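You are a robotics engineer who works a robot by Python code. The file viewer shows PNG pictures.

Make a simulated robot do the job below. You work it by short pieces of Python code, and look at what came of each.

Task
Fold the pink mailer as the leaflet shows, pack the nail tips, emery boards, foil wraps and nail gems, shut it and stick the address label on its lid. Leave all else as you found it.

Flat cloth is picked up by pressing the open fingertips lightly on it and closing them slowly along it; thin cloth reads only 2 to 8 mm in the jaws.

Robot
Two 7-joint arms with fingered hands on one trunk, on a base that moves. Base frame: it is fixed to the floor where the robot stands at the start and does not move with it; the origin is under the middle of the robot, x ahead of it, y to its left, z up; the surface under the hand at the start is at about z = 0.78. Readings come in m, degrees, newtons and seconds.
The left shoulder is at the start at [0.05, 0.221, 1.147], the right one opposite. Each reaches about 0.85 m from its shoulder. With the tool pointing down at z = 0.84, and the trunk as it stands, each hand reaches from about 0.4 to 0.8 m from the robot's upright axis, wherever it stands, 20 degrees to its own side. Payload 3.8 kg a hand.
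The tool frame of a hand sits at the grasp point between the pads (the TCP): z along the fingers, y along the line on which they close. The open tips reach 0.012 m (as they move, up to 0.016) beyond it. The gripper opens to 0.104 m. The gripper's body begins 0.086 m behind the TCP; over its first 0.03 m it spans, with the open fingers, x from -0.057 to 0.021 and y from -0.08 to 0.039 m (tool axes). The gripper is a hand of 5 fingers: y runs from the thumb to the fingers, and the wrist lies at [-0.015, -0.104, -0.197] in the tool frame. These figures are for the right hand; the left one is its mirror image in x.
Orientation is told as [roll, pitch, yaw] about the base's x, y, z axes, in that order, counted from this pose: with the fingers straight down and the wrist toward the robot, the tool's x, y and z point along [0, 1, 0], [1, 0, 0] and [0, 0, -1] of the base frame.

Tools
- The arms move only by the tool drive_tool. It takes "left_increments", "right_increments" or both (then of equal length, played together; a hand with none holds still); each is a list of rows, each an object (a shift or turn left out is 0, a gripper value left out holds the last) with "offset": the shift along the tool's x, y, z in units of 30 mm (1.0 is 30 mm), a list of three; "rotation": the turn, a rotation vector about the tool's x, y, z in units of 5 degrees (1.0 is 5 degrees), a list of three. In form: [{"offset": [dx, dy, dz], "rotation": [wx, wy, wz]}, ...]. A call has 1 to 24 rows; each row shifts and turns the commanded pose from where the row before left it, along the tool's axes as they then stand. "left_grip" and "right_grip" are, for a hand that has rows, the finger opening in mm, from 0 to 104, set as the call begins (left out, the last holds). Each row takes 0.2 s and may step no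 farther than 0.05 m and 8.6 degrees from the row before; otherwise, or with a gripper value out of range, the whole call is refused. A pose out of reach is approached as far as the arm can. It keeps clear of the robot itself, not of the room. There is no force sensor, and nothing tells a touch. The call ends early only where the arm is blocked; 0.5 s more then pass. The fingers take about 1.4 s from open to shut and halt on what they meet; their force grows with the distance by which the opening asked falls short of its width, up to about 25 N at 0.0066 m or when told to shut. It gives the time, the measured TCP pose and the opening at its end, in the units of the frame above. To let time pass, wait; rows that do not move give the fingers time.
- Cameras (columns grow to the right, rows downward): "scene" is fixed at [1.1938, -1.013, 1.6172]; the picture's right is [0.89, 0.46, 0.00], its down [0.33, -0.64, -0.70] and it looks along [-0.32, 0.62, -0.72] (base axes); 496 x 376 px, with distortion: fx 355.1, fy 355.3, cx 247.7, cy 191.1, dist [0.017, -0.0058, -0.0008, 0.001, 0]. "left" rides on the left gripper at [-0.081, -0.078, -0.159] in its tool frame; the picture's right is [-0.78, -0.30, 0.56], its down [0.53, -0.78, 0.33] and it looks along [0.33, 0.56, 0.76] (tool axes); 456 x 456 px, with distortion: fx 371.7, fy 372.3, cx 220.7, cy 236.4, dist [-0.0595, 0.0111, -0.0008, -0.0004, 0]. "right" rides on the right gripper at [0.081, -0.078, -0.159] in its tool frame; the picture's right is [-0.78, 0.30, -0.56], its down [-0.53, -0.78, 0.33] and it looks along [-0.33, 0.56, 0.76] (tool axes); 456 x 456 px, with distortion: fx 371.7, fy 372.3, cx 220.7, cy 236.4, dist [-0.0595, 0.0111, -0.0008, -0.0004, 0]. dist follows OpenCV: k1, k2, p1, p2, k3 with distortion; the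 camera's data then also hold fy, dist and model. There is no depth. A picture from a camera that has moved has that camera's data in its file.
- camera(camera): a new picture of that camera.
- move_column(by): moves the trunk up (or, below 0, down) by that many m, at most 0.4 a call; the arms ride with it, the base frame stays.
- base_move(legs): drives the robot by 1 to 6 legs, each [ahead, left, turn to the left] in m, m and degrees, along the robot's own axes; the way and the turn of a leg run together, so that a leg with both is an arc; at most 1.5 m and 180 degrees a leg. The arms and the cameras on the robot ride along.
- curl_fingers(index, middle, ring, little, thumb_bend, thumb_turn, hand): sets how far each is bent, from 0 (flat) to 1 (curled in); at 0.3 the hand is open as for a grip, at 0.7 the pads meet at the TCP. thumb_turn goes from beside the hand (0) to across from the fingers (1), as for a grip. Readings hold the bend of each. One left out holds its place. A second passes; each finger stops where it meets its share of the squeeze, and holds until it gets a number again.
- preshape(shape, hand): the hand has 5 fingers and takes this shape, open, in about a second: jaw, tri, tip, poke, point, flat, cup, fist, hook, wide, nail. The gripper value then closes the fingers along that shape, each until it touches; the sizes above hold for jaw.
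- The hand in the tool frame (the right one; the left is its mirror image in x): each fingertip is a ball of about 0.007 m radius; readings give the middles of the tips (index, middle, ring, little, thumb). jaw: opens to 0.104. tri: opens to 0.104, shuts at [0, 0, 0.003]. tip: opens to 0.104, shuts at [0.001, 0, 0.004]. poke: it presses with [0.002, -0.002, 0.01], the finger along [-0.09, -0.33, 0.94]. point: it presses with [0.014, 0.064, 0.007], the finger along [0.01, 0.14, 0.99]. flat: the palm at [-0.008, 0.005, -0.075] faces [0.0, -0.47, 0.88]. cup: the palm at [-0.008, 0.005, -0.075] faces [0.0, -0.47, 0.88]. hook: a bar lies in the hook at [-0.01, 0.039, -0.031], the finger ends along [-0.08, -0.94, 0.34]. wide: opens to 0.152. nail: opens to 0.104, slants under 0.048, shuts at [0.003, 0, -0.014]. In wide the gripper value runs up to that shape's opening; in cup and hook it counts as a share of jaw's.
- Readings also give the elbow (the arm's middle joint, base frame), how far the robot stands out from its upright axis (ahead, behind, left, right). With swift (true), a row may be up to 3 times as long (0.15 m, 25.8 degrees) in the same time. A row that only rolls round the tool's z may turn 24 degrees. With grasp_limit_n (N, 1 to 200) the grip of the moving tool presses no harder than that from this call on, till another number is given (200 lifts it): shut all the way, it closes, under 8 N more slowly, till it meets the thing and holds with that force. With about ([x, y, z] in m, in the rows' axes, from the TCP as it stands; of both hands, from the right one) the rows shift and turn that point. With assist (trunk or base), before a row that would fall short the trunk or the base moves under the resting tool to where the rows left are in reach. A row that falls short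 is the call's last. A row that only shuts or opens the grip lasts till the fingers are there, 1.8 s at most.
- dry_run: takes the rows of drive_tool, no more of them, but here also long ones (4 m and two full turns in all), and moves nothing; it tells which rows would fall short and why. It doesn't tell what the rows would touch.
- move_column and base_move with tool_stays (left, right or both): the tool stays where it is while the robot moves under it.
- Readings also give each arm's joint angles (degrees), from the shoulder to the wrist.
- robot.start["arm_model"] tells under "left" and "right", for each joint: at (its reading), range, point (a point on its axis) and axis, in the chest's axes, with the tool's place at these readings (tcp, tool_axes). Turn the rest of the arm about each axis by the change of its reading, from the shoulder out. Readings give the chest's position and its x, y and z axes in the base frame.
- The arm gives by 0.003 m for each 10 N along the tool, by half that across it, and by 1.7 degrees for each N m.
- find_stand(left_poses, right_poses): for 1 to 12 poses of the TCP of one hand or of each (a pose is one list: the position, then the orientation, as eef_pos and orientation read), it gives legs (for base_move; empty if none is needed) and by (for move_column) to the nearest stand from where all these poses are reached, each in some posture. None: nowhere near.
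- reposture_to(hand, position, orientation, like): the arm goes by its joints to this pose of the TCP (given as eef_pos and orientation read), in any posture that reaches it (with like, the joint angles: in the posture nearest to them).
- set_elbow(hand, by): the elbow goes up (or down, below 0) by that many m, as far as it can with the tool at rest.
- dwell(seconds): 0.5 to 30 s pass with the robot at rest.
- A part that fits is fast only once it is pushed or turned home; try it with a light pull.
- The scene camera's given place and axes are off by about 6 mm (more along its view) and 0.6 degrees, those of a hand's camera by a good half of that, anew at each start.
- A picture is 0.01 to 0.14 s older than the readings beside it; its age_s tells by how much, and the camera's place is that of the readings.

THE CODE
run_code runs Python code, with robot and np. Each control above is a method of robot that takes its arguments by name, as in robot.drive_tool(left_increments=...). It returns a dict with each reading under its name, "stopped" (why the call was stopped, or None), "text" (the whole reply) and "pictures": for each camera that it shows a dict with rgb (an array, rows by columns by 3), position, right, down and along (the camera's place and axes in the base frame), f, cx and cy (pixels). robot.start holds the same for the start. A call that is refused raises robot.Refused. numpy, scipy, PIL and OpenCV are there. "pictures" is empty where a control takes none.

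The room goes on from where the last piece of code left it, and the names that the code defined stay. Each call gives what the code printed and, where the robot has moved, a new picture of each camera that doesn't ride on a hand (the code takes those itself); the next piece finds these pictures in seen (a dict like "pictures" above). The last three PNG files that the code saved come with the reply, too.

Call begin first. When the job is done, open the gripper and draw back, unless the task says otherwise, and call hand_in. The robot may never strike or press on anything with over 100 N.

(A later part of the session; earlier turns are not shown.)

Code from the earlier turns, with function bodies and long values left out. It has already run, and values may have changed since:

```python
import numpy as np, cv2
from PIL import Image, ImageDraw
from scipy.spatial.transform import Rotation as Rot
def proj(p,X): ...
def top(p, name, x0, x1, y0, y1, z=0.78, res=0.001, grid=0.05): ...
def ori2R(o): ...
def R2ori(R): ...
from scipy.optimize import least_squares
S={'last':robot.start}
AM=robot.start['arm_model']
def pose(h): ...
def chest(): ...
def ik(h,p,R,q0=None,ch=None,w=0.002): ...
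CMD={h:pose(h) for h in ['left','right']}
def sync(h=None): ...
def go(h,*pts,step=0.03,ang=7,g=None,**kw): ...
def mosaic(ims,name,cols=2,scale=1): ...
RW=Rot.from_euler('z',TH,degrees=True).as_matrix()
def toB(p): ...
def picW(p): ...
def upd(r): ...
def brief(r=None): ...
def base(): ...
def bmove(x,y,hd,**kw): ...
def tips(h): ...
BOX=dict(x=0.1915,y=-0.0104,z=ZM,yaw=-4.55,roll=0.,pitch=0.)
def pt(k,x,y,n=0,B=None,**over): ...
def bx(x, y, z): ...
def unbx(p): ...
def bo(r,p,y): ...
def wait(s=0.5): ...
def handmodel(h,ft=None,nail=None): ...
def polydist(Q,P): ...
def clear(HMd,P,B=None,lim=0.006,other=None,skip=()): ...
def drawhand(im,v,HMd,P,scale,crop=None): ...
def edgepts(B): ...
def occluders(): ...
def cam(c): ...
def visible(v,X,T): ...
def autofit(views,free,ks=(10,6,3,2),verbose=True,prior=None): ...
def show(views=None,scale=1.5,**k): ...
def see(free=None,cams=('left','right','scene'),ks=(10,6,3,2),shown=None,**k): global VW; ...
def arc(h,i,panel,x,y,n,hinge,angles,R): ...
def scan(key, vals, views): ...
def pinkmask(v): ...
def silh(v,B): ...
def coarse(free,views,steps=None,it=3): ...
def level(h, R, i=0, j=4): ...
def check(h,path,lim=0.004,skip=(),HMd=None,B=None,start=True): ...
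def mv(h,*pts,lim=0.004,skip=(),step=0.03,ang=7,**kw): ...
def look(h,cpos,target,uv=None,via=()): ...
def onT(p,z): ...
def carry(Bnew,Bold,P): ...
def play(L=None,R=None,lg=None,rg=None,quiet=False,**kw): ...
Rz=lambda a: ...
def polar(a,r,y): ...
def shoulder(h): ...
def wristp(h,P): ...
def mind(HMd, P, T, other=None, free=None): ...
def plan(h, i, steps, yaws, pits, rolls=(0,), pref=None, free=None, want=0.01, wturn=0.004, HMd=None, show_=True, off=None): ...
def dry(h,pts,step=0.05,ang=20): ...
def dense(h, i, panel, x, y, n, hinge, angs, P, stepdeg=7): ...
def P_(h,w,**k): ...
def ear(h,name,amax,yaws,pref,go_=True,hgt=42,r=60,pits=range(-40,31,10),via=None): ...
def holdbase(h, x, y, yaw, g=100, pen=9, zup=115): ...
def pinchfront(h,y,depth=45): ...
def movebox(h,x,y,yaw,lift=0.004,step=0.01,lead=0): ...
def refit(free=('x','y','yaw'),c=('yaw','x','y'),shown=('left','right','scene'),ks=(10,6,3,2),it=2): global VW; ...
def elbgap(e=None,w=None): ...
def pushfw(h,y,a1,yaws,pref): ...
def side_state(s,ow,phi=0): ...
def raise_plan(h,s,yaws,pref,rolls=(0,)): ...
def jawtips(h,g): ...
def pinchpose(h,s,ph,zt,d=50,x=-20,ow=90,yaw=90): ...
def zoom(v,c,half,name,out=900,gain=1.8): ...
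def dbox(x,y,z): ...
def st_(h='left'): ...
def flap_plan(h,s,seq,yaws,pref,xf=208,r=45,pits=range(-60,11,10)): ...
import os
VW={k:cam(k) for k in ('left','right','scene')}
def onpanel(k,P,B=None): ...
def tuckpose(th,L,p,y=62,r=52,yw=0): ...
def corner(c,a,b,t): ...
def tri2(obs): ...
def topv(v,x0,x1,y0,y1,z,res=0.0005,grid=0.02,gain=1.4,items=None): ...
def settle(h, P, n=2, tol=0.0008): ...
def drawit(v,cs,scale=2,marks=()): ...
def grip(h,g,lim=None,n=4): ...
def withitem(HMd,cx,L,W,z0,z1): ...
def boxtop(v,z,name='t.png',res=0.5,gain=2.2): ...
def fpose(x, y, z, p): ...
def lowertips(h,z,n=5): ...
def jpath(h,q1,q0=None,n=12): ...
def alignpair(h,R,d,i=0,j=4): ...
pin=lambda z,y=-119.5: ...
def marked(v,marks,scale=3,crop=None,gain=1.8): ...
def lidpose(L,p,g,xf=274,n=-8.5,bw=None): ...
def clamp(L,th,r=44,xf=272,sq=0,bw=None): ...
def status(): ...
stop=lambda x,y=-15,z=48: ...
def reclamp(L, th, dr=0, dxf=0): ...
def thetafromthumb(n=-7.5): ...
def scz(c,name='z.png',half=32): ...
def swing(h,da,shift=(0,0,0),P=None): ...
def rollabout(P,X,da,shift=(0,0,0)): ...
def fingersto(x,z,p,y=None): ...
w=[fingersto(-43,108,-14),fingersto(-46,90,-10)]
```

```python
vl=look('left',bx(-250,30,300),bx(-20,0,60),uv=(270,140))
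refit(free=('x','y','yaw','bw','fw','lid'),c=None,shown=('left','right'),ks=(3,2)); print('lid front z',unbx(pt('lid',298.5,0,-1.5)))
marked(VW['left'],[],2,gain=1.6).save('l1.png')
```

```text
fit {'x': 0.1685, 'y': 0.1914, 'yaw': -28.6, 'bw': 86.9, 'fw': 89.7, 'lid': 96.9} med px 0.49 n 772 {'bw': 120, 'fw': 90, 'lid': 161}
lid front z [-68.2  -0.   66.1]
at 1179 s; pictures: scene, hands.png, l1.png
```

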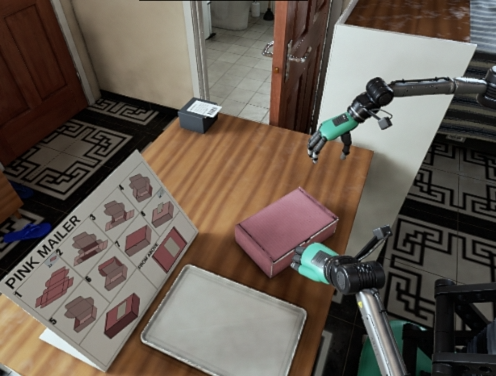

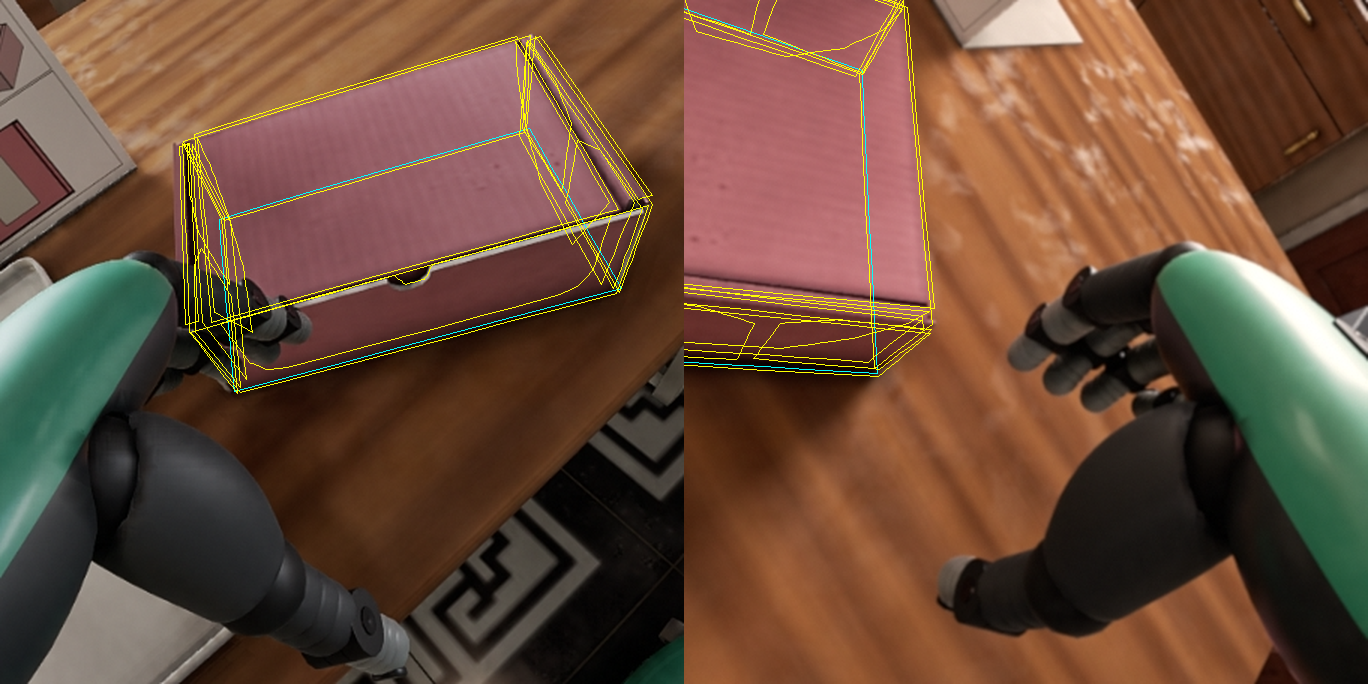

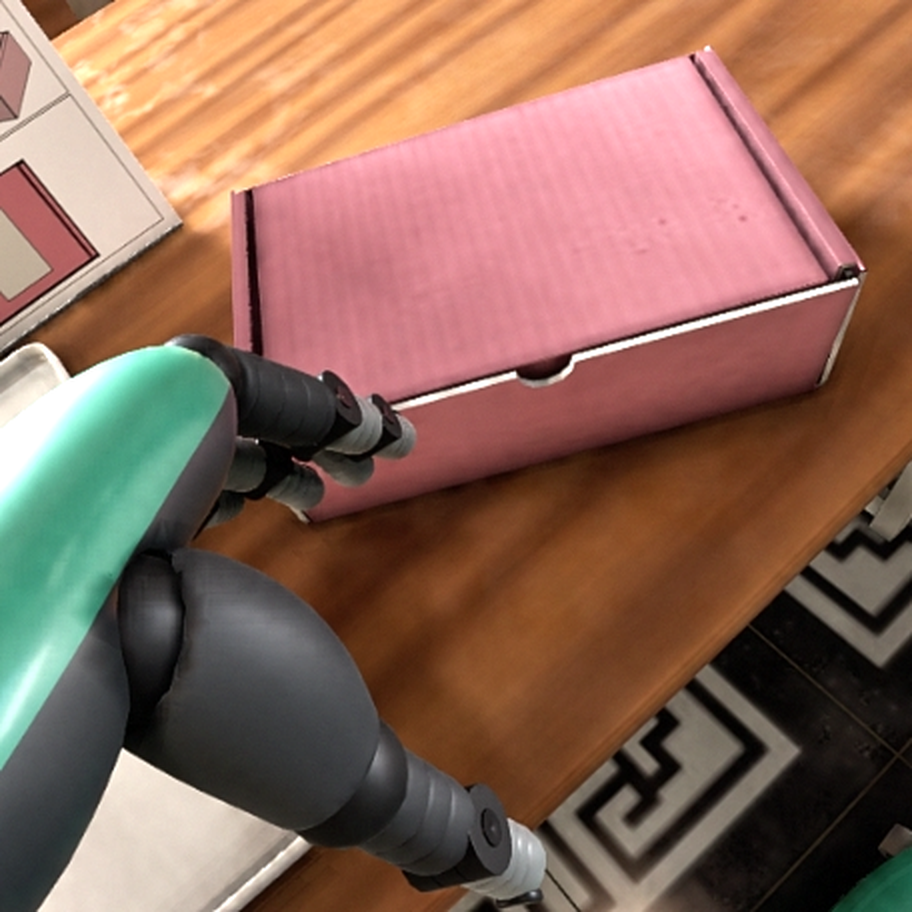

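```python
print({k:round(v,4) for k,v in BOX.items() if k in ('x','y','yaw','bw','lid')})
BOX.update(lid=95)
LB=np.array([0.65,-0.21,0.86])
va=look('right',np.array([0.10,-0.06,1.10]),LB,uv=(170,130))
vs=cam('scene')
mosaic([zoom(va,LB,55,None,out=700,gain=1.2),zoom(vs,LB,28,None,out=700,gain=1.0)],'z.png')
print(proj(va,LB),proj(vs,LB)); brief()
for pit in (-90,-60):
    R=ori2R([0,pit,-12]); P=[float(x) for x in np.r_[toB([0.61,-0.21,0.86]),R2ori(RW@R)]]
    print(robot.find_stand(right_poses=[P])['text'][:400])
```

```text
{'x': 0.1685, 'y': 0.1914, 'yaw': -28.6159, 'bw': 86.9253, 'lid': 96.8886}
[[166.8383 128.2952]] [[204.1973 107.2672]]
t 1181.7 stopped None base [-0.405  0.258  2.3  ] chest [-0.398  0.254  1.162]
  left [0.0369 0.3258 0.9   ] [-21.5   1.4 -20.6] open 0.0984 q [44.8, 48.9, -46.3, 122.7, 57.0, -65.3, 42.3] elb [-0.233  0.688  1.008]
  right [ 0.2137 -0.1703  0.9861] [ -1.8 -22.1  -9.1] open 0.0696 q [72.5, 81.6, -67.2, 102.2, 43.0, -43.0, 50.7] elb [-0.268 -0.248  1.137]
solution.py:74: UserWarning: Gimbal lock detected. Setting third angle to zero since it is not possible to uniquely determine all angles.
legs: [[0.15, -0.225, 0.0], [0.0, 0.0, 15.0]]
by: -0.2
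legs: [[0.3, 0.0, 0.0]]
by: -0.1
at 1182 s; pictures: scene, z.png
```

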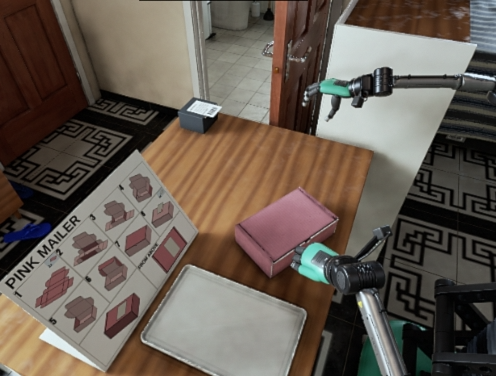

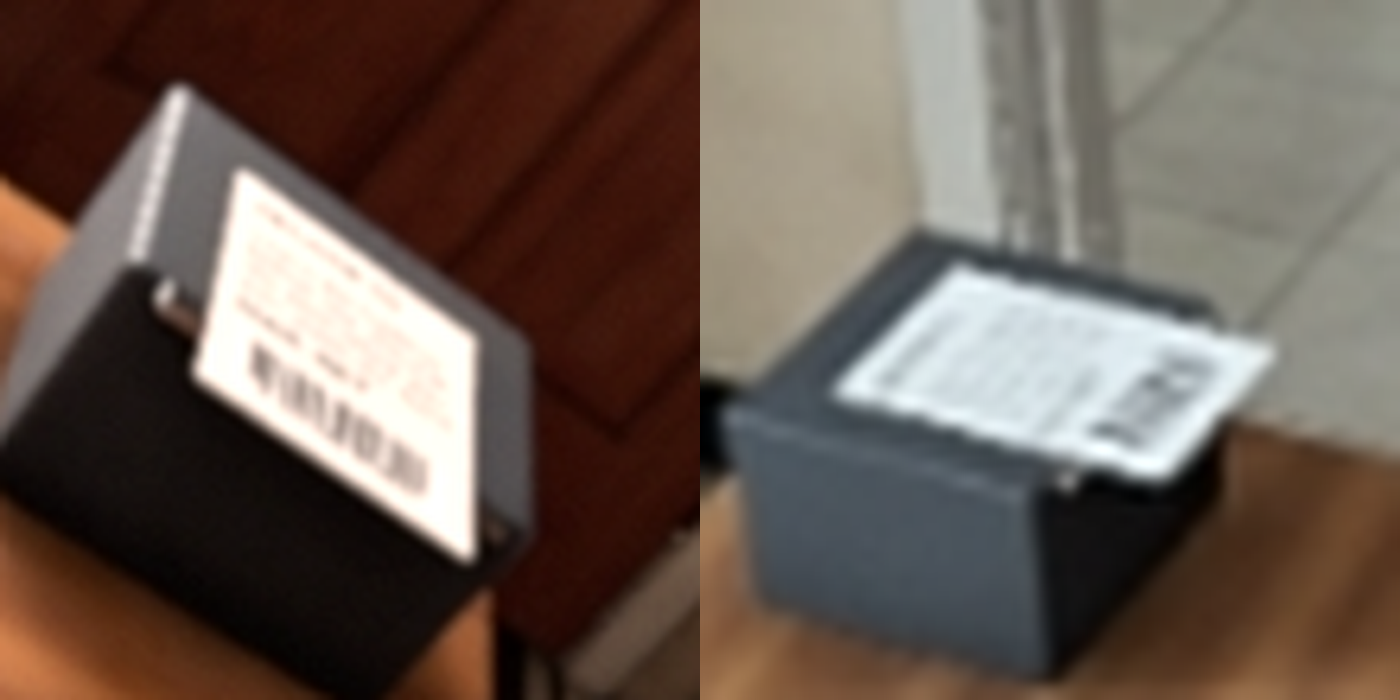

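```python
def tri3(obs,X0=LB):
    f=lambda X:np.concatenate([proj(v,X)[0]-np.array(u) for v,u in obs])
    s=least_squares(f,X0,x_scale=.001); return s.x,round(float(np.abs(s.fun).max()),2)
ca=lambda u,w:(111+(u+0.5)/6.364-0.5,73+(w+0.5)/6.364-0.5); cs=lambda u,w:(176+(u+0.5)/12.5-0.5,79+(w+0.5)/12.5-0.5)
LC={}
for k,a,b in (('rl',(243,168),(134,392)),('rr',(478,340),(258,267)),('fr',(473,563),(578,343)),('fl',(192,378),(463,482)),('Brl',(178,87),(25,410)),('Bfl',(133,262),(328,490)),('Brr',(530,340),(218,230)),('Bfr',(530,530),(512,303))):
    X,e=tri3([(va,ca(*a)),(vs,cs(*b))]); LC[k]=X; print(k,np.round(X,4),e)
print(np.linalg.norm(LC['rl']-LC['fl']),np.linalg.norm(LC['rr']-LC['fr']),np.linalg.norm(LC['fl']-LC['fr']))
print(S['last']['text'][-1500:])
```

```text
rl [ 0.7067 -0.1708  0.8592] 0.55
rr [ 0.7066 -0.2476  0.8591] 0.42
fr [ 0.5935 -0.2479  0.8578] 0.06
fl [ 0.5927 -0.1695  0.8571] 0.25
Brl [ 0.7329 -0.1498  0.8568] 0.17
Bfl [ 0.6281 -0.1503  0.856 ] 0.12
Brr [ 0.732  -0.2665  0.8579] 0.91
Bfr [ 0.6251 -0.2647  0.8583] 0.79
0.1140347558698862 0.11315654761443109 0.07844006380634881
time_s: 1181.7
left_eef_pos: [1.1496, -0.5273, 0.9]
left_orientation: [-21.5, 1.4, 162.3]
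left_opening: 0.0984
left_shape: jaw
left_bend: [0.3, 0.3, 0.3, 0.3, 0.34, 0.98]
left_fingertips: [[-0.006, 0.058, 0.003], [0.011, 0.0587, 0.0041], [0.0283, 0.0601, 0.0004], [0.0429, 0.057, -0.0194], [-0.0003, -0.0591, 0.0017]]
left_joint angles: [44.8, 48.9, -46.3, 122.7, 57.0, -65.3, 42.3]
left_elbow: [1.438, -0.8754, 1.0075]
right_eef_pos: [0.948, -0.0407, 0.9861]
right_orientation: [-1.8, -22.1, 173.8]
right_opening: 0.0696
right_shape: jaw
right_bend: [0.43, 0.43, 0.43, 0.44, 0.44, 0.99]
right_fingertips: [[0.0063, 0.0418, 0.0032], [-0.011, 0.0423, 0.0041], [-0.028, 0.0429, 0.001], [-0.0433, 0.0425, -0.0113], [0.0001, -0.0425, 0.0033]]
right_joint angles: [72.5, 81.6, -67.2, 102.2, 43.0, -43.0, 50.7]
right_elbow: [1.4251, 0.0609, 1.1369]
trunk travel left (down, up): [-0.234, 0.222]
robot x, y, heading: [1.5873, -0.4373, -174.8]
stands out: [0.657, 0.378, 0.503, 0.569]
chest position: [1.5803, -0.4333, 1.1624]
chest axes: [[-0.9877, -0.0868, -0.1297], [0.0875, -0.9962, 0.0001], [-0.1292, -0.0112, 0.9916]]
at 1182 s; pictures: none, as the robot has not moved
```

```python
import warnings; warnings.filterwarnings('ignore')
def fs(h,Ps):
    t=robot.find_stand(**{h+'_poses':[[float(x) for x in np.r_[toB(p),R2ori(RW@R)]] for p,R in Ps]}); return t['text'].replace('\n',' ')
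G=np.array([0.604,-0.209,0.858])
flip=Rot.from_euler('z',180,degrees=True).as_matrix()
for nm,R in (('down70',ori2R([0,-70,-5])),('up0',ori2R([0,-89,-5])@flip),('up-15',ori2R([0,-104,-5])@flip),('up-15 y-20',ori2R([0,-104,-20])@flip)):
    for h in ('right','left'): print(nm,h,np.round(wristp(h,(G,R)),3),fs(h,[(G,R)]))
print(robot.start['text'][:1500] if 'text' in robot.start else '')
top(picW(robot.start['pictures']['scene']) if 0 else cam('scene'),'top.png',-0.2,1.0,-0.6,0.9,z=0.7807,res=0.0015,grid=0.1);
```

```text
down70 right [ 0.383 -0.205  0.828] legs: [[0.3, -0.075, 0.0]] by: -0.1
down70 left [ 0.385 -0.175  0.828] legs: [[0.15, -0.15, 0.0], [0.0, 0.0, -60.0]] by: -0.2
up0 right [ 0.411 -0.177  0.965] legs: [[0.3, 0.0, 0.0]] by: -0.1
up0 left [ 0.408 -0.207  0.965] legs: [[0.225, -0.225, 0.0], [0.0, 0.0, -60.0]] by: -0.1
up-15 right [ 0.39  -0.175  0.911] legs: [[0.225, -0.15, 0.0]] by: -0.1
up-15 left [ 0.387 -0.205  0.911] legs: [[0.15, -0.15, 0.0], [0.0, 0.0, -60.0]] by: -0.2
up-15 y-20 right [ 0.406 -0.121  0.911] legs: [[0.3, 0.0, 0.0]] by: -0.1
up-15 y-20 left [ 0.396 -0.149  0.911] legs: [[0.15, -0.15, 0.0], [0.0, 0.0, -60.0]] by: -0.2
time_s: 0.0
left_eef_pos: [0.5603, 0.1036, 0.9909]
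left_orientation: [0.0, 0.1, 0.1]
left_opening: 0.1035
left_shape: jaw
left_bend: [0.3, 0.3, 0.3, 0.3, 0.3, 0.97]
left_fingertips: [[-0.0062, 0.0585, 0.0028], [0.0109, 0.0591, 0.0045], [0.028, 0.0606, -0.0001], [0.0433, 0.0562, -0.0191], [0.0007, -0.0584, 0.0021]]
left_joint angles: [51.9, 9.9, -24.3, 106.2, 12.4, -108.0, 27.3]
left_elbow: [0.2724, 0.2617, 0.9593]
right_eef_pos: [0.4489, -0.3168, 1.0488]
right_orientation: [-0.1, -0.1, 0.2]
right_opening: 0.1036
right_shape: jaw
right_bend: [0.3, 0.3, 0.3, 0.3, 0.3, 0.97]
right_fingertips: [[0.0061, 0.0583, 0.0023], [-0.0114, 0.0587, 0.0039], [-0.0277, 0.0592, 0.0008], [-0.0429, 0.0567, -0.019], [0.0003, -0.0583, 0.0016]]
right_joint angles: [38.6, 84.2, -9.8, 127.4, -104.6, 80.7, -141.3]
right_elbow: [0.0931, -0.5134, 1.1304]
trunk travel left (down, up): [-0.225, 0.231]
robot x, y, heading: [-0.0006, 0.0008, 0.1]
stands out: [0.637, 0.316, 0.322, 0.582]
chest position: [0.0119, 0.0003, 1.1524]
chest axes: [[0.99, 0.0, -0.1411], [0.0, 1.0, 0.0001], [0.1411, -0.0001, 0.99]]
at 1182 s; pictures: scene, top.png
```

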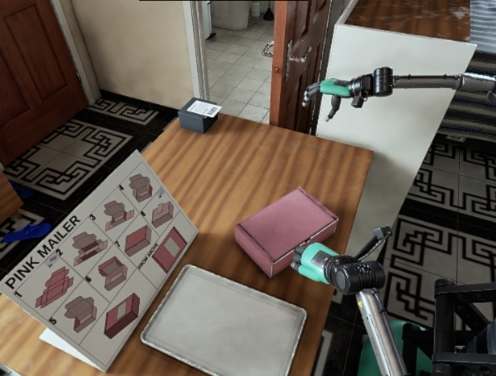

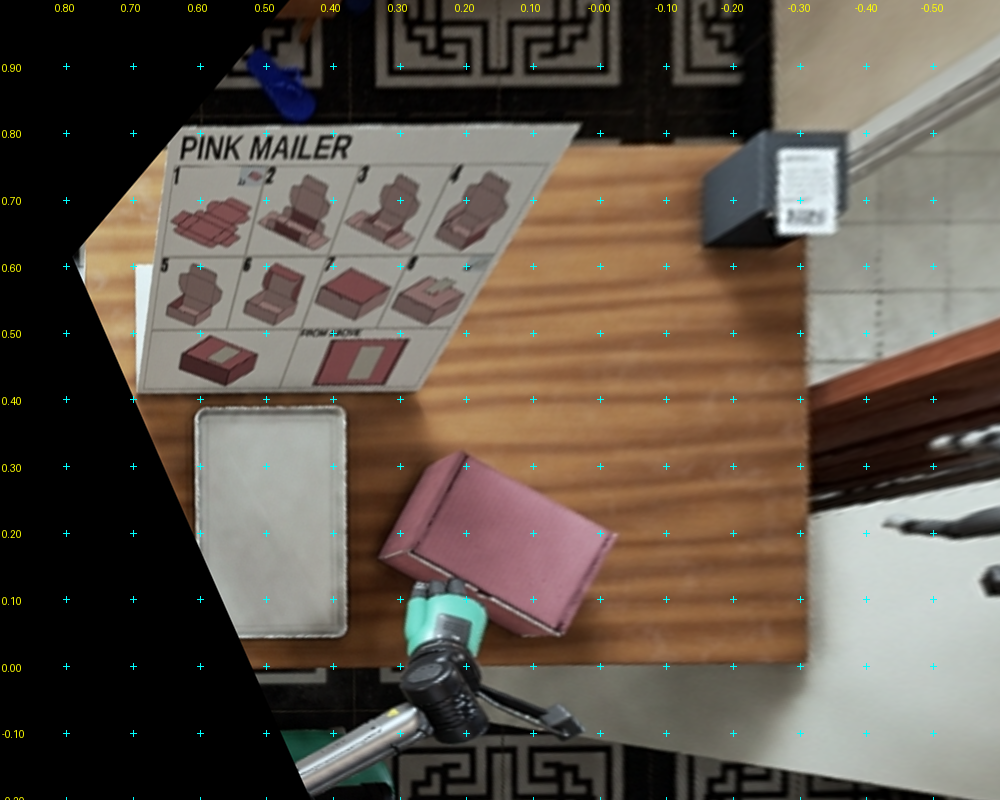

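```python
mv('right',(np.array([0.02,0.0,1.0]),ori2R([0,-20,20])),quiet=True); print(S['last']['right_joint angles'],elbgap())
vs=cam('scene'); Image.fromarray(vs['rgb']).resize((1240,940),Image.LANCZOS).save('sc1.png')
top(vs,'top.png',-1.3,0.5,-1.3,0.9,z=0.0,res=0.0025,grid=0.2);
import os; print(os.listdir('pics')[:10],len(os.listdir('pics')))
```

```text
NOTE: ['right hand out of reach, approached as far as the arm can: row 5 (row 5: joint 4 at its end (1 is at the shoulder); short by 0.008 m and 1.0 degrees)']
STOPPED: None
right [ 0.0256 -0.0074  0.9996] [  0.1 -20.1  19. ]
Traceback (most recent call last):
  File "code206", line 1, in <module>
    mv('right',(np.array([0.02,0.0,1.0]),ori2R([0,-20,20])),quiet=True); print(S['last']['right_joint angles'],elbgap())
    ~~^^^^^^^^^^^^^^^^^^^^^^^^^^^^^^^^^^^^^^^^^^^^^^^^^^^^^^^^^^^^^^^^^
  File "code65", line 20, in play
    r=_play(L=L[i:j] if L else None,R=R[i:j],lg=lg,rg=rg,quiet=quiet or j<len(R),**kw); i=j
RuntimeError: move fell short
at 1184 s; pictures: scene
```

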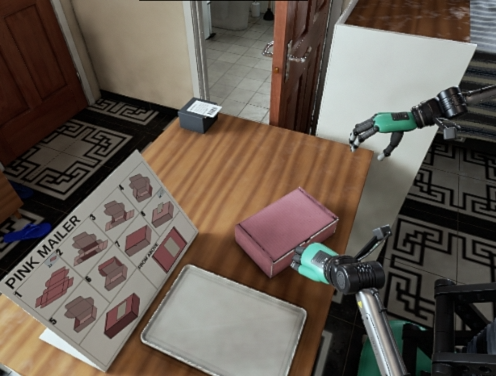

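```python
sync(); brief(); print(S['last']['stands out'])
vs=cam('scene'); Image.fromarray(np.clip(vs['rgb']*1.4,0,255).astype(np.uint8)).resize((1240,940),Image.LANCZOS).save('sc1.png')
top(vs,'top.png',-1.3,0.5,-1.3,0.9,z=0.0,res=0.0025,grid=0.2);
import os; print(os.listdir('pics')[:10],len(os.listdir('pics')))
```

```text
t 1184.4 stopped None base [-0.405  0.258  2.3  ] chest [-0.397  0.255  1.162]
  left [0.0371 0.3257 0.8999] [-21.6   1.6 -20.7] open 0.0984 q [45.8, 49.5, -47.2, 122.8, 57.3, -64.8, 42.8] elb [-0.231  0.693  1.008]
  right [ 0.0256 -0.0074  0.9996] [  0.1 -20.1  19. ] open 0.0696 q [74.4, 109.8, -71.4, 144.1, 59.7, -30.0, 38.9] elb [-0.405 -0.248  1.194]
[0.529, 0.378, 0.505, 0.576]
['753_left.json', '001_scene.png', '1088_left.png', '178_left.png', '544_left.json', '021_right.json', '438_right.json', '1033_scene.json', '493_left.png', '577_scene.json'] 1250
at 1184 s; pictures: sc1.png, top.png
```

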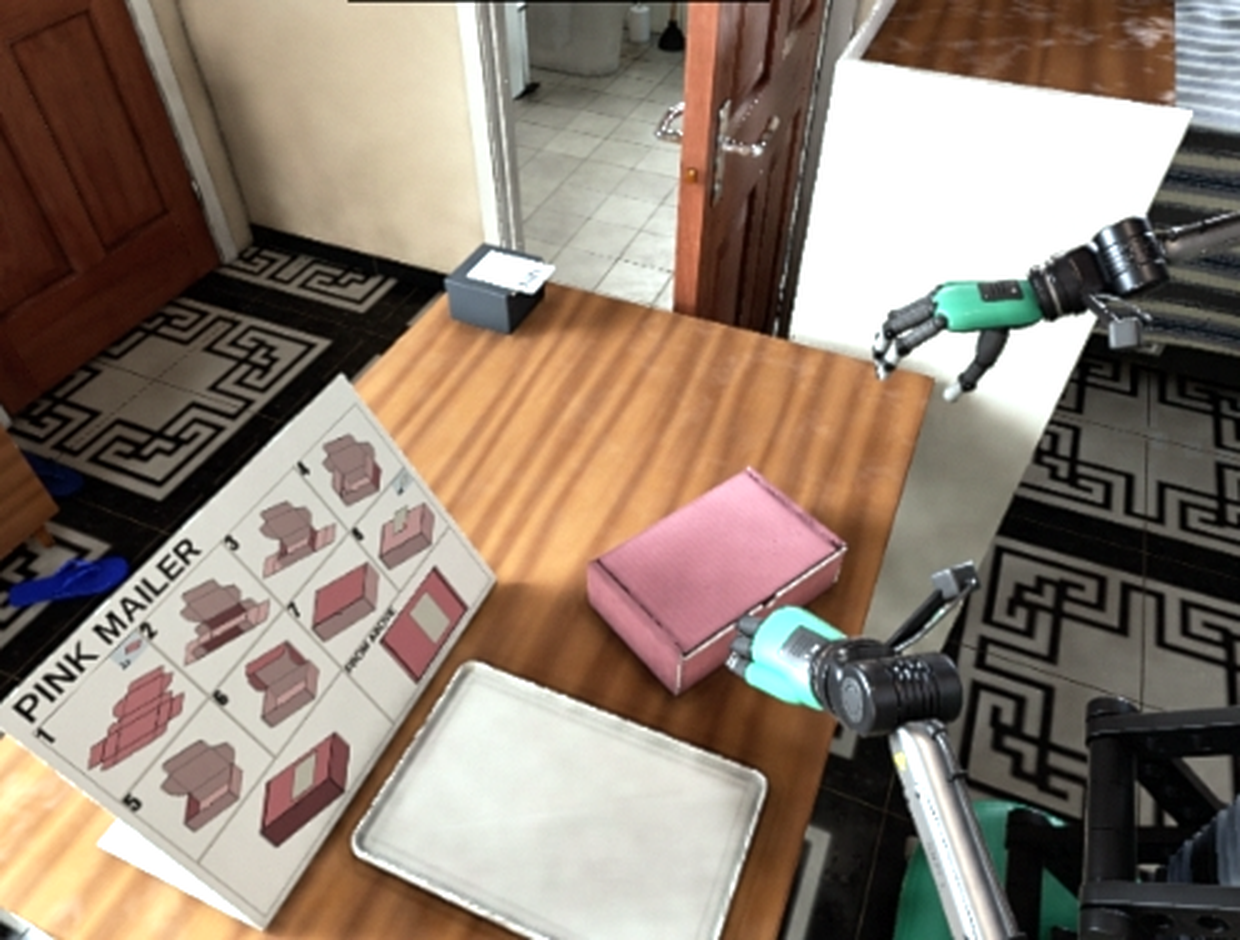

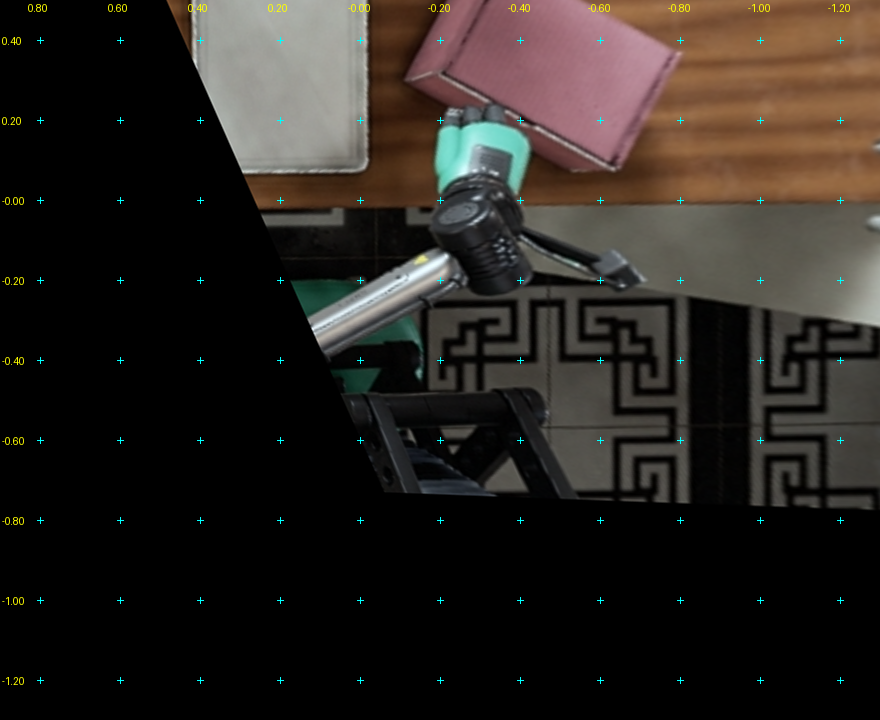

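```python
def chestat(x,y,hd,z=1.162):
    pit=np.interp(z,[1.0,1.152,1.162,1.235],[21,8.1,7.5,1.0]); off=np.interp(z,[1.0,1.152,1.162,1.235],[0.055,0.012,0.008,-0.013])
    return np.array([x,y,z])+Rz(hd)@[off,0,0],Rz(hd)@Rot.from_euler('y',pit,degrees=True).as_matrix()
print(chest(),chestat(-0.405,0.258,2.3))
rng=np.random.default_rng(0); rg=np.array(AM['left']['range'])
def ikall(h,P,ch,n=10):
    out=[]
    for k in range(n):
        q0=rg[:,0]+(rg[:,1]-rg[:,0])*(0.2+0.6*rng.random(7)); q,e,a,pts=ik(h,*P,q0=q0,ch=ch,w=0.0005)
        out.append((round(e,3),round(a,1),np.round(q).tolist(),np.round(pts[3],2).tolist()))
    return sorted(out)
for nm,R in (('down62',ori2R([0,-62,-10])),('up',ori2R([0,-95,-10])@flip)):
    for st in ((-0.37,0.08,-90,1.162),(-0.37,0.08,-90,1.08),(-0.35,0.08,-80,1.08)):
        ch=chestat(*st); sh=ch[0]+ch[1]@[0.0397,0.2212,0]; w=wristp('left',(G,R))
        print(nm,st,'sh',np.round(sh,3),'w',np.round(w,3),'d %.3f'%np.linalg.norm(w-sh),ikall('left',(G,R),ch,4)[:2])
```

```text
(array([-0.3975,  0.2554,  1.1617]), array([[ 0.9907, -0.037 ,  0.1307],
       [ 0.0367,  0.9994,  0.0047],
       [-0.1308,  0.0002,  0.9914]])) (array([-0.397 ,  0.2583,  1.162 ]), array([[ 0.9906, -0.0401,  0.1304],
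       [ 0.0398,  0.9992,  0.0052],
       [-0.1305,  0.    ,  0.9914]]))
down62 (-0.37, 0.08, -90, 1.162) sh [-0.149  0.033  1.157] w [ 0.387 -0.156  0.859] d 0.642 [(np.float64(0.015), np.float64(2.1), [30.0, 59.0, -13.0, 11.0, 97.0, 36.0, -23.0], [0.1, -0.05, 1.02]), (np.float64(0.015), np.float64(2.1), [36.0, 52.0, 69.0, 11.0, 3.0, 30.0, -14.0], [0.1, -0.05, 1.02])]
down62 (-0.37, 0.08, -90, 1.08) sh [-0.149  0.009  1.07 ] w [ 0.387 -0.156  0.859] d 0.599 [(np.float64(0.0), np.float64(0.0), [34.0, 43.0, 69.0, 43.0, 25.0, 11.0, -30.0], [0.07, -0.07, 0.89]), (np.float64(0.0), np.float64(0.0), [39.0, 42.0, 75.0, 43.0, -5.0, 10.0, -10.0], [0.07, -0.08, 0.89])]
down62 (-0.35, 0.08, -80, 1.08) sh [-0.12   0.049  1.07 ] w [ 0.387 -0.156  0.859] d 0.586 [(np.float64(0.0), np.float64(0.0), [28.0, 73.0, -29.0, 51.0, -39.0, -48.0, 130.0], [0.16, 0.05, 0.98]), (np.float64(0.0), np.float64(0.0), [35.0, 38.0, 43.0, 51.0, 77.0, 18.0, -68.0], [0.09, -0.01, 0.87])]
up (-0.37, 0.08, -90, 1.162) sh [-0.149  0.033  1.157] w [ 0.399 -0.188  0.944] d 0.628 [(np.float64(0.004), np.float64(0.3), [42.0, 63.0, -19.0, 11.0, -156.0, 20.0, 51.0], [0.11, -0.07, 1.06]), (np.float64(0.004), np.float64(0.3), [43.0, 59.0, 24.0, 11.0, -9.0, -21.0, -140.0], [0.11, -0.07, 1.06])]
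up (-0.37, 0.08, -90, 1.08) sh [-0.149  0.009  1.07 ] w [ 0.399 -0.188  0.944] d 0.596 [(np.float64(0.0), np.float64(0.0), [-15.0, 82.0, 14.0, 45.0, 42.0, -33.0, -113.0], [0.14, -0.0, 1.03]), (np.float64(0.0), np.float64(0.0), [65.0, 43.0, 83.0, 45.0, -38.0, -35.0, 170.0], [0.07, -0.14, 0.95])]
up (-0.35, 0.08, -80, 1.08) sh [-0.12   0.049  1.07 ] w [ 0.399 -0.188  0.944] d 0.584 [(np.float64(0.0), np.float64(0.0), [40.0, 48.0, 28.0, 52.0, -5.0, -48.0, -147.0], [0.12, -0.01, 0.91]), (np.float64(0.0), np.float64(0.0), [72.0, 27.0, 76.0, 52.0, 137.0, 35.0, -7.0], [0.07, -0.13, 0.95])]
at 1184 s; pictures: none, as the robot has not moved
```

```python
mv('right',(np.array([0.01,0.0,0.92]),ori2R([0,0,10])),quiet=True)
r=upd(robot.set_elbow(hand='right',by=-0.18)); sync('right')
mv('left',CMD['left'][0]+[0,0.02,0.06],(np.array([0.08,0.45,1.02]),ori2R([0,-15,5])),quiet=True)
brief(); print(S['last']['stands out'])
bmove(-0.405,0.258,-38); brief()
v=cam('right'); vl=cam('left'); mosaic([marked(v,[],1.5,gain=1.4),marked(vl,[],1.5,gain=1.4)],'l1.png')
```

```text
t 1190.4 stopped None base [-0.405  0.258  2.3  ] chest [-0.398  0.254  1.16 ]
  left [0.0814 0.4512 1.0232] [ -0.5 -15.1   5.4] open 0.0984 q [58.0, 57.3, -42.8, 134.5, 35.7, -89.3, 60.8] elb [-0.227  0.719  1.058]
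  right [0.0116 0.0005 0.9201] [ 0.   0.  10.1] open 0.0698 q [126.5, 94.5, -127.0, 139.6, 56.5, -58.4, 46.2] elb [-0.328 -0.258  1.141]
[0.564, 0.378, 0.53, 0.583]
base [ -0.4015   0.2568 -38.2   ] None []
t 1192.6 stopped None base [ -0.402   0.257 -38.2  ] chest [-0.4    0.249  1.163]
  left [0.0911 0.0876 1.0223] [  0.  -15.3 -35.3] open 0.0984 q [58.2, 57.2, -43.1, 134.6, 35.3, -89.6, 60.6] elb [0.031 0.489 1.062]
  right [-0.253  -0.2084  0.9194] [  0.1  -0.2 -30.4] open 0.0698 q [126.5, 94.6, -127.0, 139.6, 56.5, -58.3, 46.2] elb [-0.679 -0.182  1.143]
at 1193 s; pictures: scene, l1.png
```

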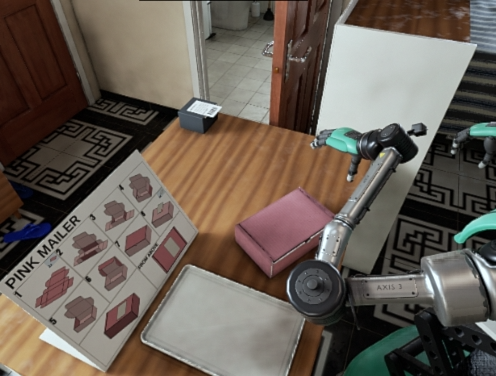

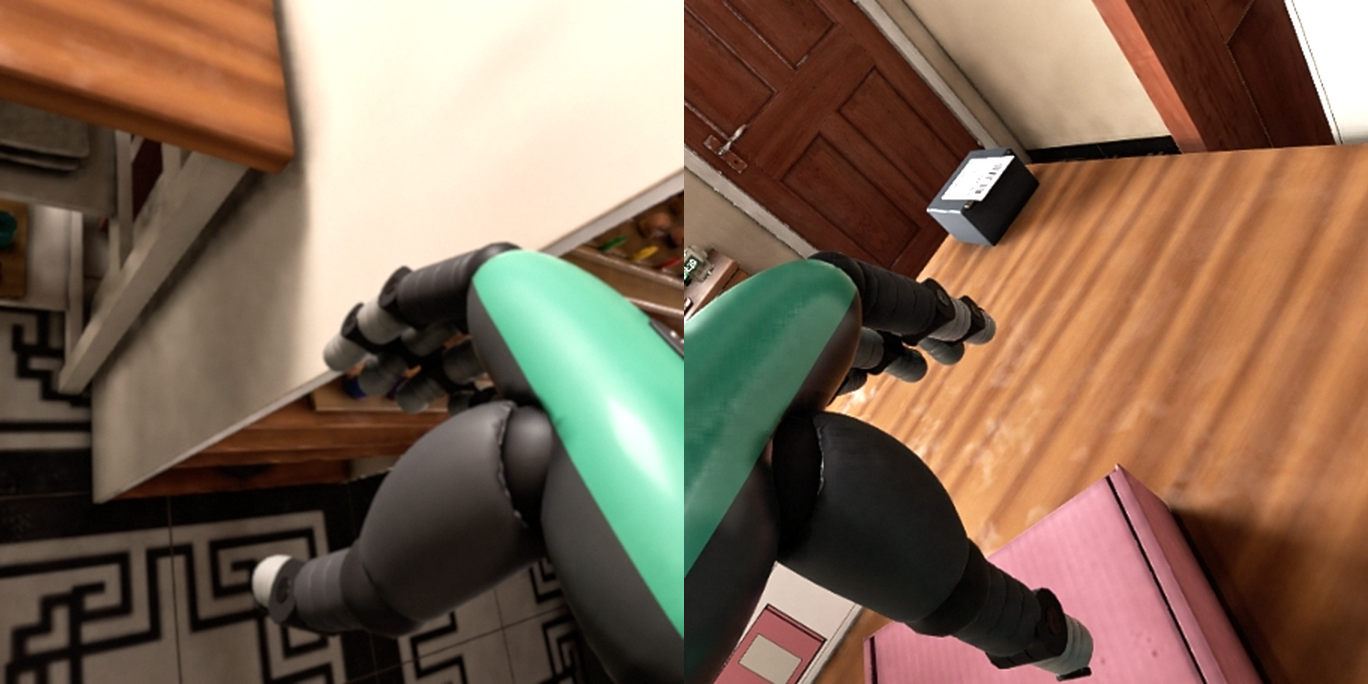

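```python
import json,glob
j=json.load(open('pics/753_left.json')); print({k:(v if not isinstance(v,list) else np.round(v,3).tolist()) for k,v in j.items()})
```

```text
{'position': [1.237, -0.626, 1.15], 'right': [0.7, 0.412, -0.582], 'down': [0.194, -0.895, -0.401], 'along': [-0.687, 0.168, -0.707], 'f': 371.7, 'cx': 220.7, 'cy': 236.4, 'fy': 372.3, 'dist': [-0.06, 0.011, -0.001, -0.0, 0.0], 'model': 'radial', 'age_s': 0.048}
at 1193 s; pictures: none, as the robot has not moved
```

```python
pts_=[toB([-0.98,0.1,z]) for z in (0.0,1.1)]; found=[]
for f in sorted(glob.glob('pics/*.json')):
    j=json.load(open(f))
    if 'scene' in f: continue
    Rm=np.array([j['right'],j['down'],j['along']]); uv=[]
    for P in pts_:
        c=Rm@(P-j['position']); uv.append(c[:2]/c[2]*j['f']+[j['cx'],j['cy']] if c[2]>0.1 else np.array([-1e4,-1e4]))
    ok=[(0<u[0]<456 and 0<u[1]<456) for u in uv]
    if any(ok): found.append((f,ok,uv))
print([(f[0][5:-5],f[1]) for f in found][:60])
ims=[]
for f,ok,uv in (found[:3]+found[-3:]):
    im=Image.open(f[:-5]+'.png').convert('RGB'); im=Image.fromarray(np.clip(np.array(im)*1.5,0,255).astype(np.uint8)); d=ImageDraw.Draw(im)
    for u in uv: d.ellipse([u[0]-4,u[1]-4,u[0]+4,u[1]+4],fill=(0,255,0))
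    d.text((5,5),f[5:-5],fill=(255,255,0)); ims.append(im)
if ims: mosaic(ims,'m.png',3)
```

```text
[('000_left', [np.True_, np.False_]), ('000_right', [np.True_, np.False_]), ('003_left', [np.True_, np.False_]), ('004_right', [np.True_, np.False_]), ('006_left', [np.True_, np.False_]), ('007_right', [np.True_, np.False_]), ('015_right', [np.True_, np.True_]), ('021_right', [np.True_, np.False_]), ('026_left', [np.True_, np.False_]), ('028_left', [np.True_, np.False_]), ('035_left', [np.True_, np.False_]), ('036_right', [np.True_, np.True_]), ('041_right', [np.True_, np.False_]), ('043_right', [np.True_, np.False_]), ('058_left', [np.True_, np.True_]), ('325_left', [np.True_, np.False_])]
at 1193 s; pictures: m.png
```

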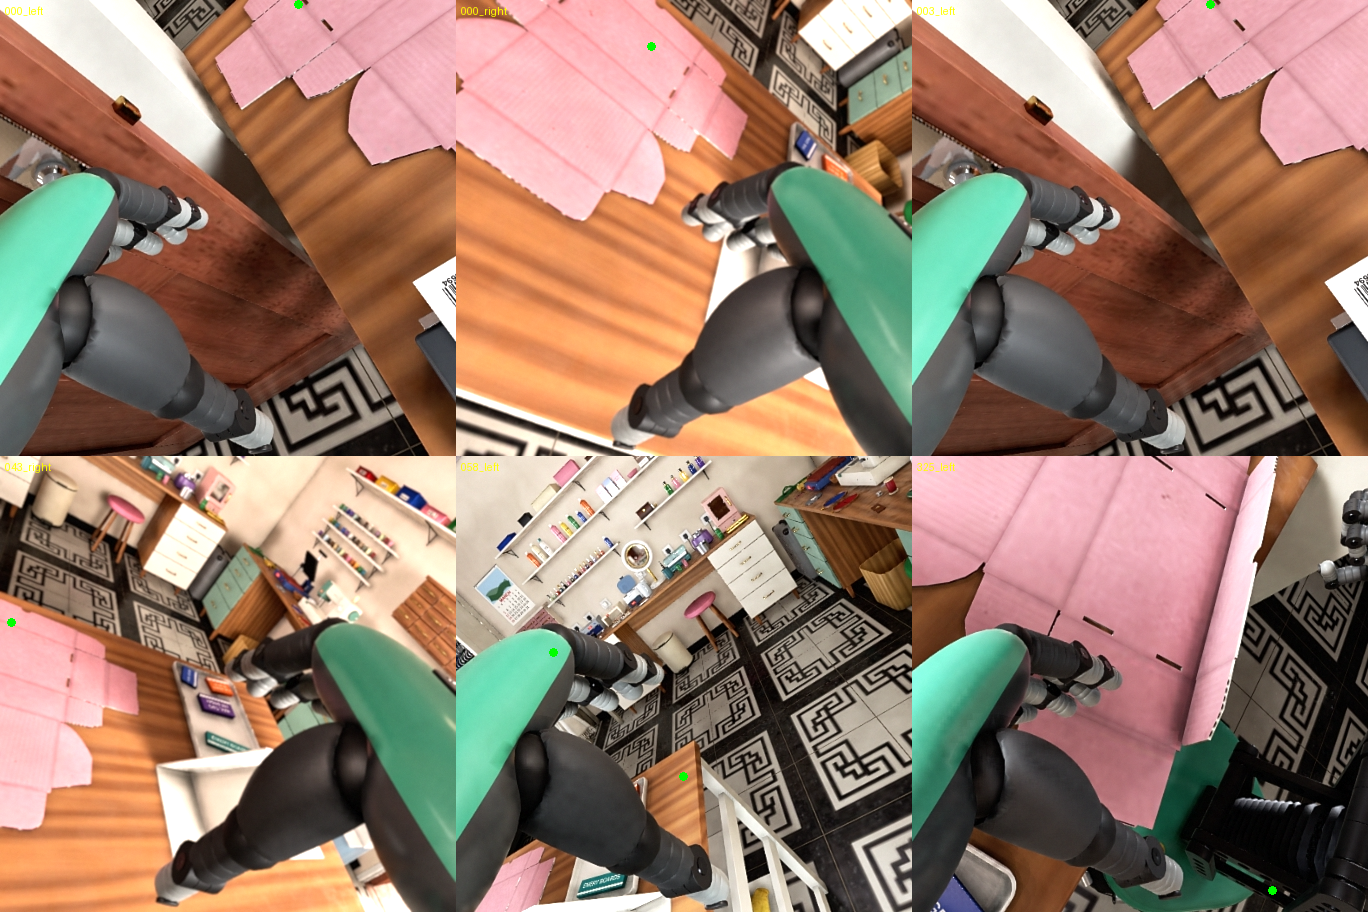

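```python
def Rup(pitch,yaw,roll=180): return ori2R([0,pitch,yaw])@Rot.from_euler('z',roll,degrees=True).as_matrix()
Wp=np.array([0.13,0.06,1.08])
def fromwrist(W,R): return (W-R@[0.015,-0.104,-0.197],R)
for sg in (1,-1):
    q=None; print('dir',sg)
    for ro,pit in ((0,-40),(45,-50),(90,-60),(135,-70),(180,-80)):
        P=fromwrist(Wp,Rup(pit,-25,sg*ro)); q,e,a,pts=ik('left',*P,q0=q); print(ro,np.round(P[0],2),np.round(q),round(e,3),np.round(pts[3],2))
```

```text
dir 1
0 [ 0.31 -0.04  1.  ] [ 65.  34. -56.  84.  -5. -57.  69.] 0.0 [0.03 0.37 1.04]
45 [ 0.27 -0.1   1.  ] [ 78.  39. -75.  84.   6. -33.  38.] 0.0 [0.05 0.38 1.08]
90 [ 0.23 -0.1   0.97] [ 109.   36. -120.   84.   24.  -15.   14.] 0.0 [0.06 0.36 1.19]
135 [ 0.25 -0.06  0.93] [ 124.   24. -145.   84.   70.  -13.  -51.] 0.0 [0.03 0.32 1.26]
180 [ 0.3  -0.    0.94] [ 124.   24. -145.   84.   68.  -38.  -89.] 0.0 [0.03 0.32 1.26]
dir -1
0 [ 0.31 -0.04  1.  ] [ 65.  34. -56.  84.  -5. -57.  69.] 0.0 [0.03 0.37 1.04]
45 [0.34 0.03 1.02] [ 59.  30. -46.  84. -22. -79. 105.] 0.0 [0.02 0.36 1.01]
90 [0.34 0.08 0.99] [ 52.  22. -32.  84. -26. -93. 138.] 0.0 [-0.01  0.34  0.98]
135 [0.31 0.07 0.95] [ 46.  10. -17.  84. -22. -93. 170.] 0.0 [-0.05  0.3   0.95]
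180 [ 0.3  -0.    0.94] [ 46. -21.  19.  86. -24. -74. 170.] 0.009 [-0.14  0.2   0.96]
at 1193 s; pictures: none, as the robot has not moved
```

```python
grip('left',36,200,5)
Wp=np.array([0.15,0.04,1.11])
path=[fromwrist(Wp,Rup(pit,-25,ro)) for ro,pit in ((0,-40),(45,-50),(90,-60),(135,-70),(180,-80))]
assert dry('left',path)
for P in path: mv('left',P,quiet=True,lim=0.02); print(S['last']['left_joint angles'],np.round(S['last']['left_elbow'],2))
brief(); marked(cam('left'),list(LC.values()),2,gain=1.2).save('l1.png')
```

```text
open 0.0355
dry: every row is in reach
[69.0, 29.4, -52.7, 76.6, -2.9, -55.2, 62.4] [0.04 0.35 1.04]
[79.5, 34.0, -70.1, 76.4, 14.7, -31.1, 26.5] [0.05 0.35 1.08]
[105.3, 34.2, -109.5, 76.7, 52.4, -15.7, -19.3] [0.06 0.35 1.18]
[112.6, 31.0, -122.0, 76.5, 81.7, -26.7, -79.5] [0.05 0.34 1.21]
[113.7, 30.2, -123.7, 75.9, 66.9, -49.1, -105.4] [0.05 0.34 1.21]
t 1205.9 stopped None base [ -0.402   0.257 -38.1  ] chest [-0.399  0.25   1.162]
  left [ 0.3163 -0.0199  0.9732] [  0.5  79.6 155.5] open 0.0355 q [113.7, 30.2, -123.7, 75.9, 66.9, -49.1, -105.4] elb [0.047 0.338 1.214]
  right [-0.2531 -0.2097  0.9201] [  0.   -0.1 -30.3] open 0.0698 q [128.8, 94.6, -129.3, 139.6, 56.5, -58.5, 46.1] elb [-0.682 -0.186  1.142]
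at 1206 s; pictures: scene, l1.png
```

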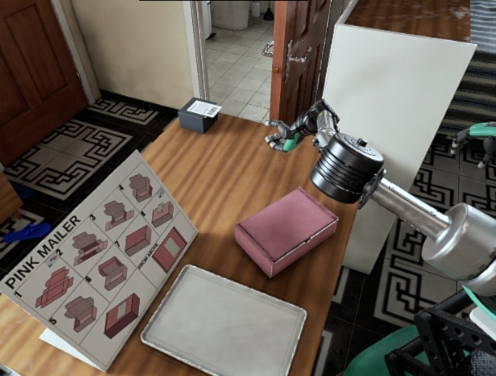

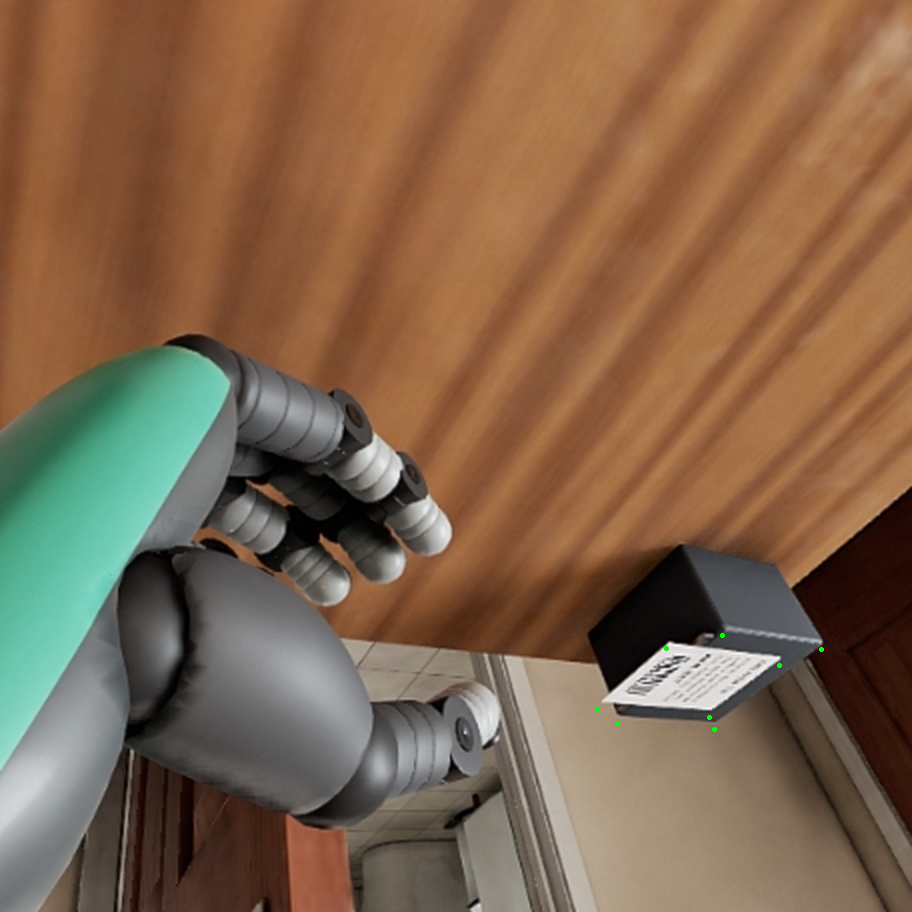

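```python
bmove(base()[0],base()[1],-85,tool_stays='left'); brief(); print(S['last']['stands out'])
v=cam('right'); marked(v,[],1.5,gain=1.4).save('l1.png')
```

```text
base [ -0.4033   0.2535 -85.9   ] None []
t 1213.1 stopped None base [ -0.403   0.254 -85.9  ] chest [-0.404  0.246  1.162]
  left [ 0.3135 -0.0279  0.9739] [  0.8  79.8 154.9] open 0.0357 q [132.5, 124.3, -118.0, 115.4, 38.7, -74.6, -123.7] elb [0.066 0.35  1.064]
  right [-0.6444 -0.171   0.9197] [  0.   -0.1 -77.8] open 0.0698 q [130.9, 94.7, -131.5, 139.5, 56.3, -58.6, 46.0] elb [-0.914  0.161  1.139]
[0.48, 0.359, 0.716, 0.583]
at 1213 s; pictures: scene, l1.png
```

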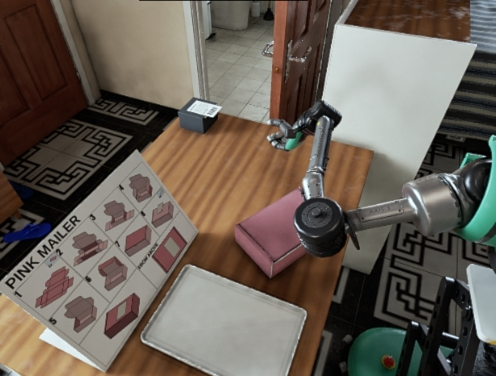

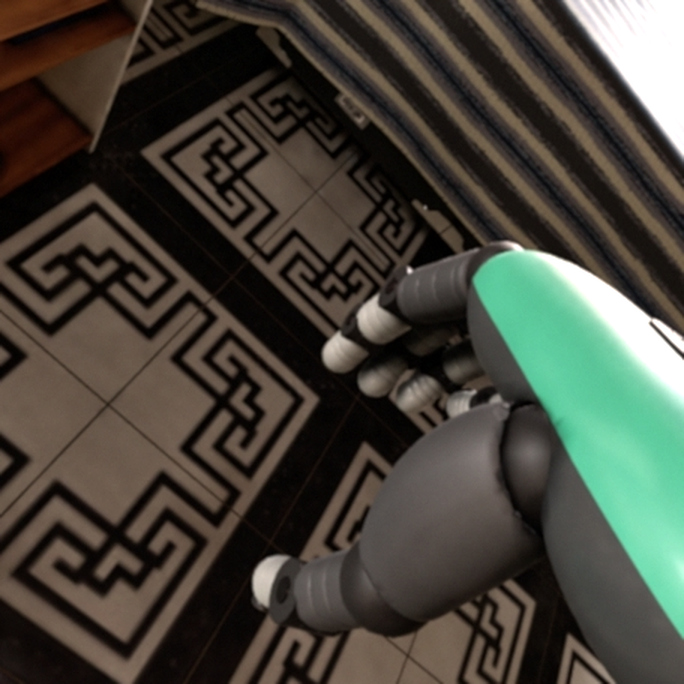

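```python
P=fromwrist(np.array([0.26,-0.04,1.07]),Rup(-84,-18)); assert dry('left',[P])
mv('left',P,quiet=True,lim=0.02); print(S['last']['left_joint angles'],np.round(S['last']['left_elbow'],2))
bmove(-0.36,0.09,base()[2],tool_stays='left'); brief(); print(S['last']['stands out'])
Rk=Rup(-90,-3); print(fs('left',[(np.array([0.606,-0.209,0.858]),Rk)]))
```

```text
dry: every row is in reach
[124.9, 97.0, -128.1, 78.0, 44.7, -53.5, -110.6] [0.11 0.25 1.14]
base [ -0.3614   0.0913 -86.2   ] None []
t 1218.5 stopped None base [ -0.361   0.091 -86.2  ] chest [-0.362  0.085  1.163]
  left [ 0.437  -0.0853  0.9465] [  1.2  83.9 162.8] open 0.0357 q [116.9, 132.4, -110.7, 106.9, 38.0, -57.3, -122.9] elb [0.081 0.24  1.09 ]
  right [-0.6046 -0.3328  0.9193] [  0.   -0.1 -78.2] open 0.0698 q [131.9, 94.7, -132.6, 139.5, 56.2, -58.6, 46.0] elb [-0.873  0.002  1.141]
[0.48, 0.377, 0.805, 0.583]
legs: [[0.075, 0.075, 0.0]] by: -0.1
at 1219 s; pictures: scene
```

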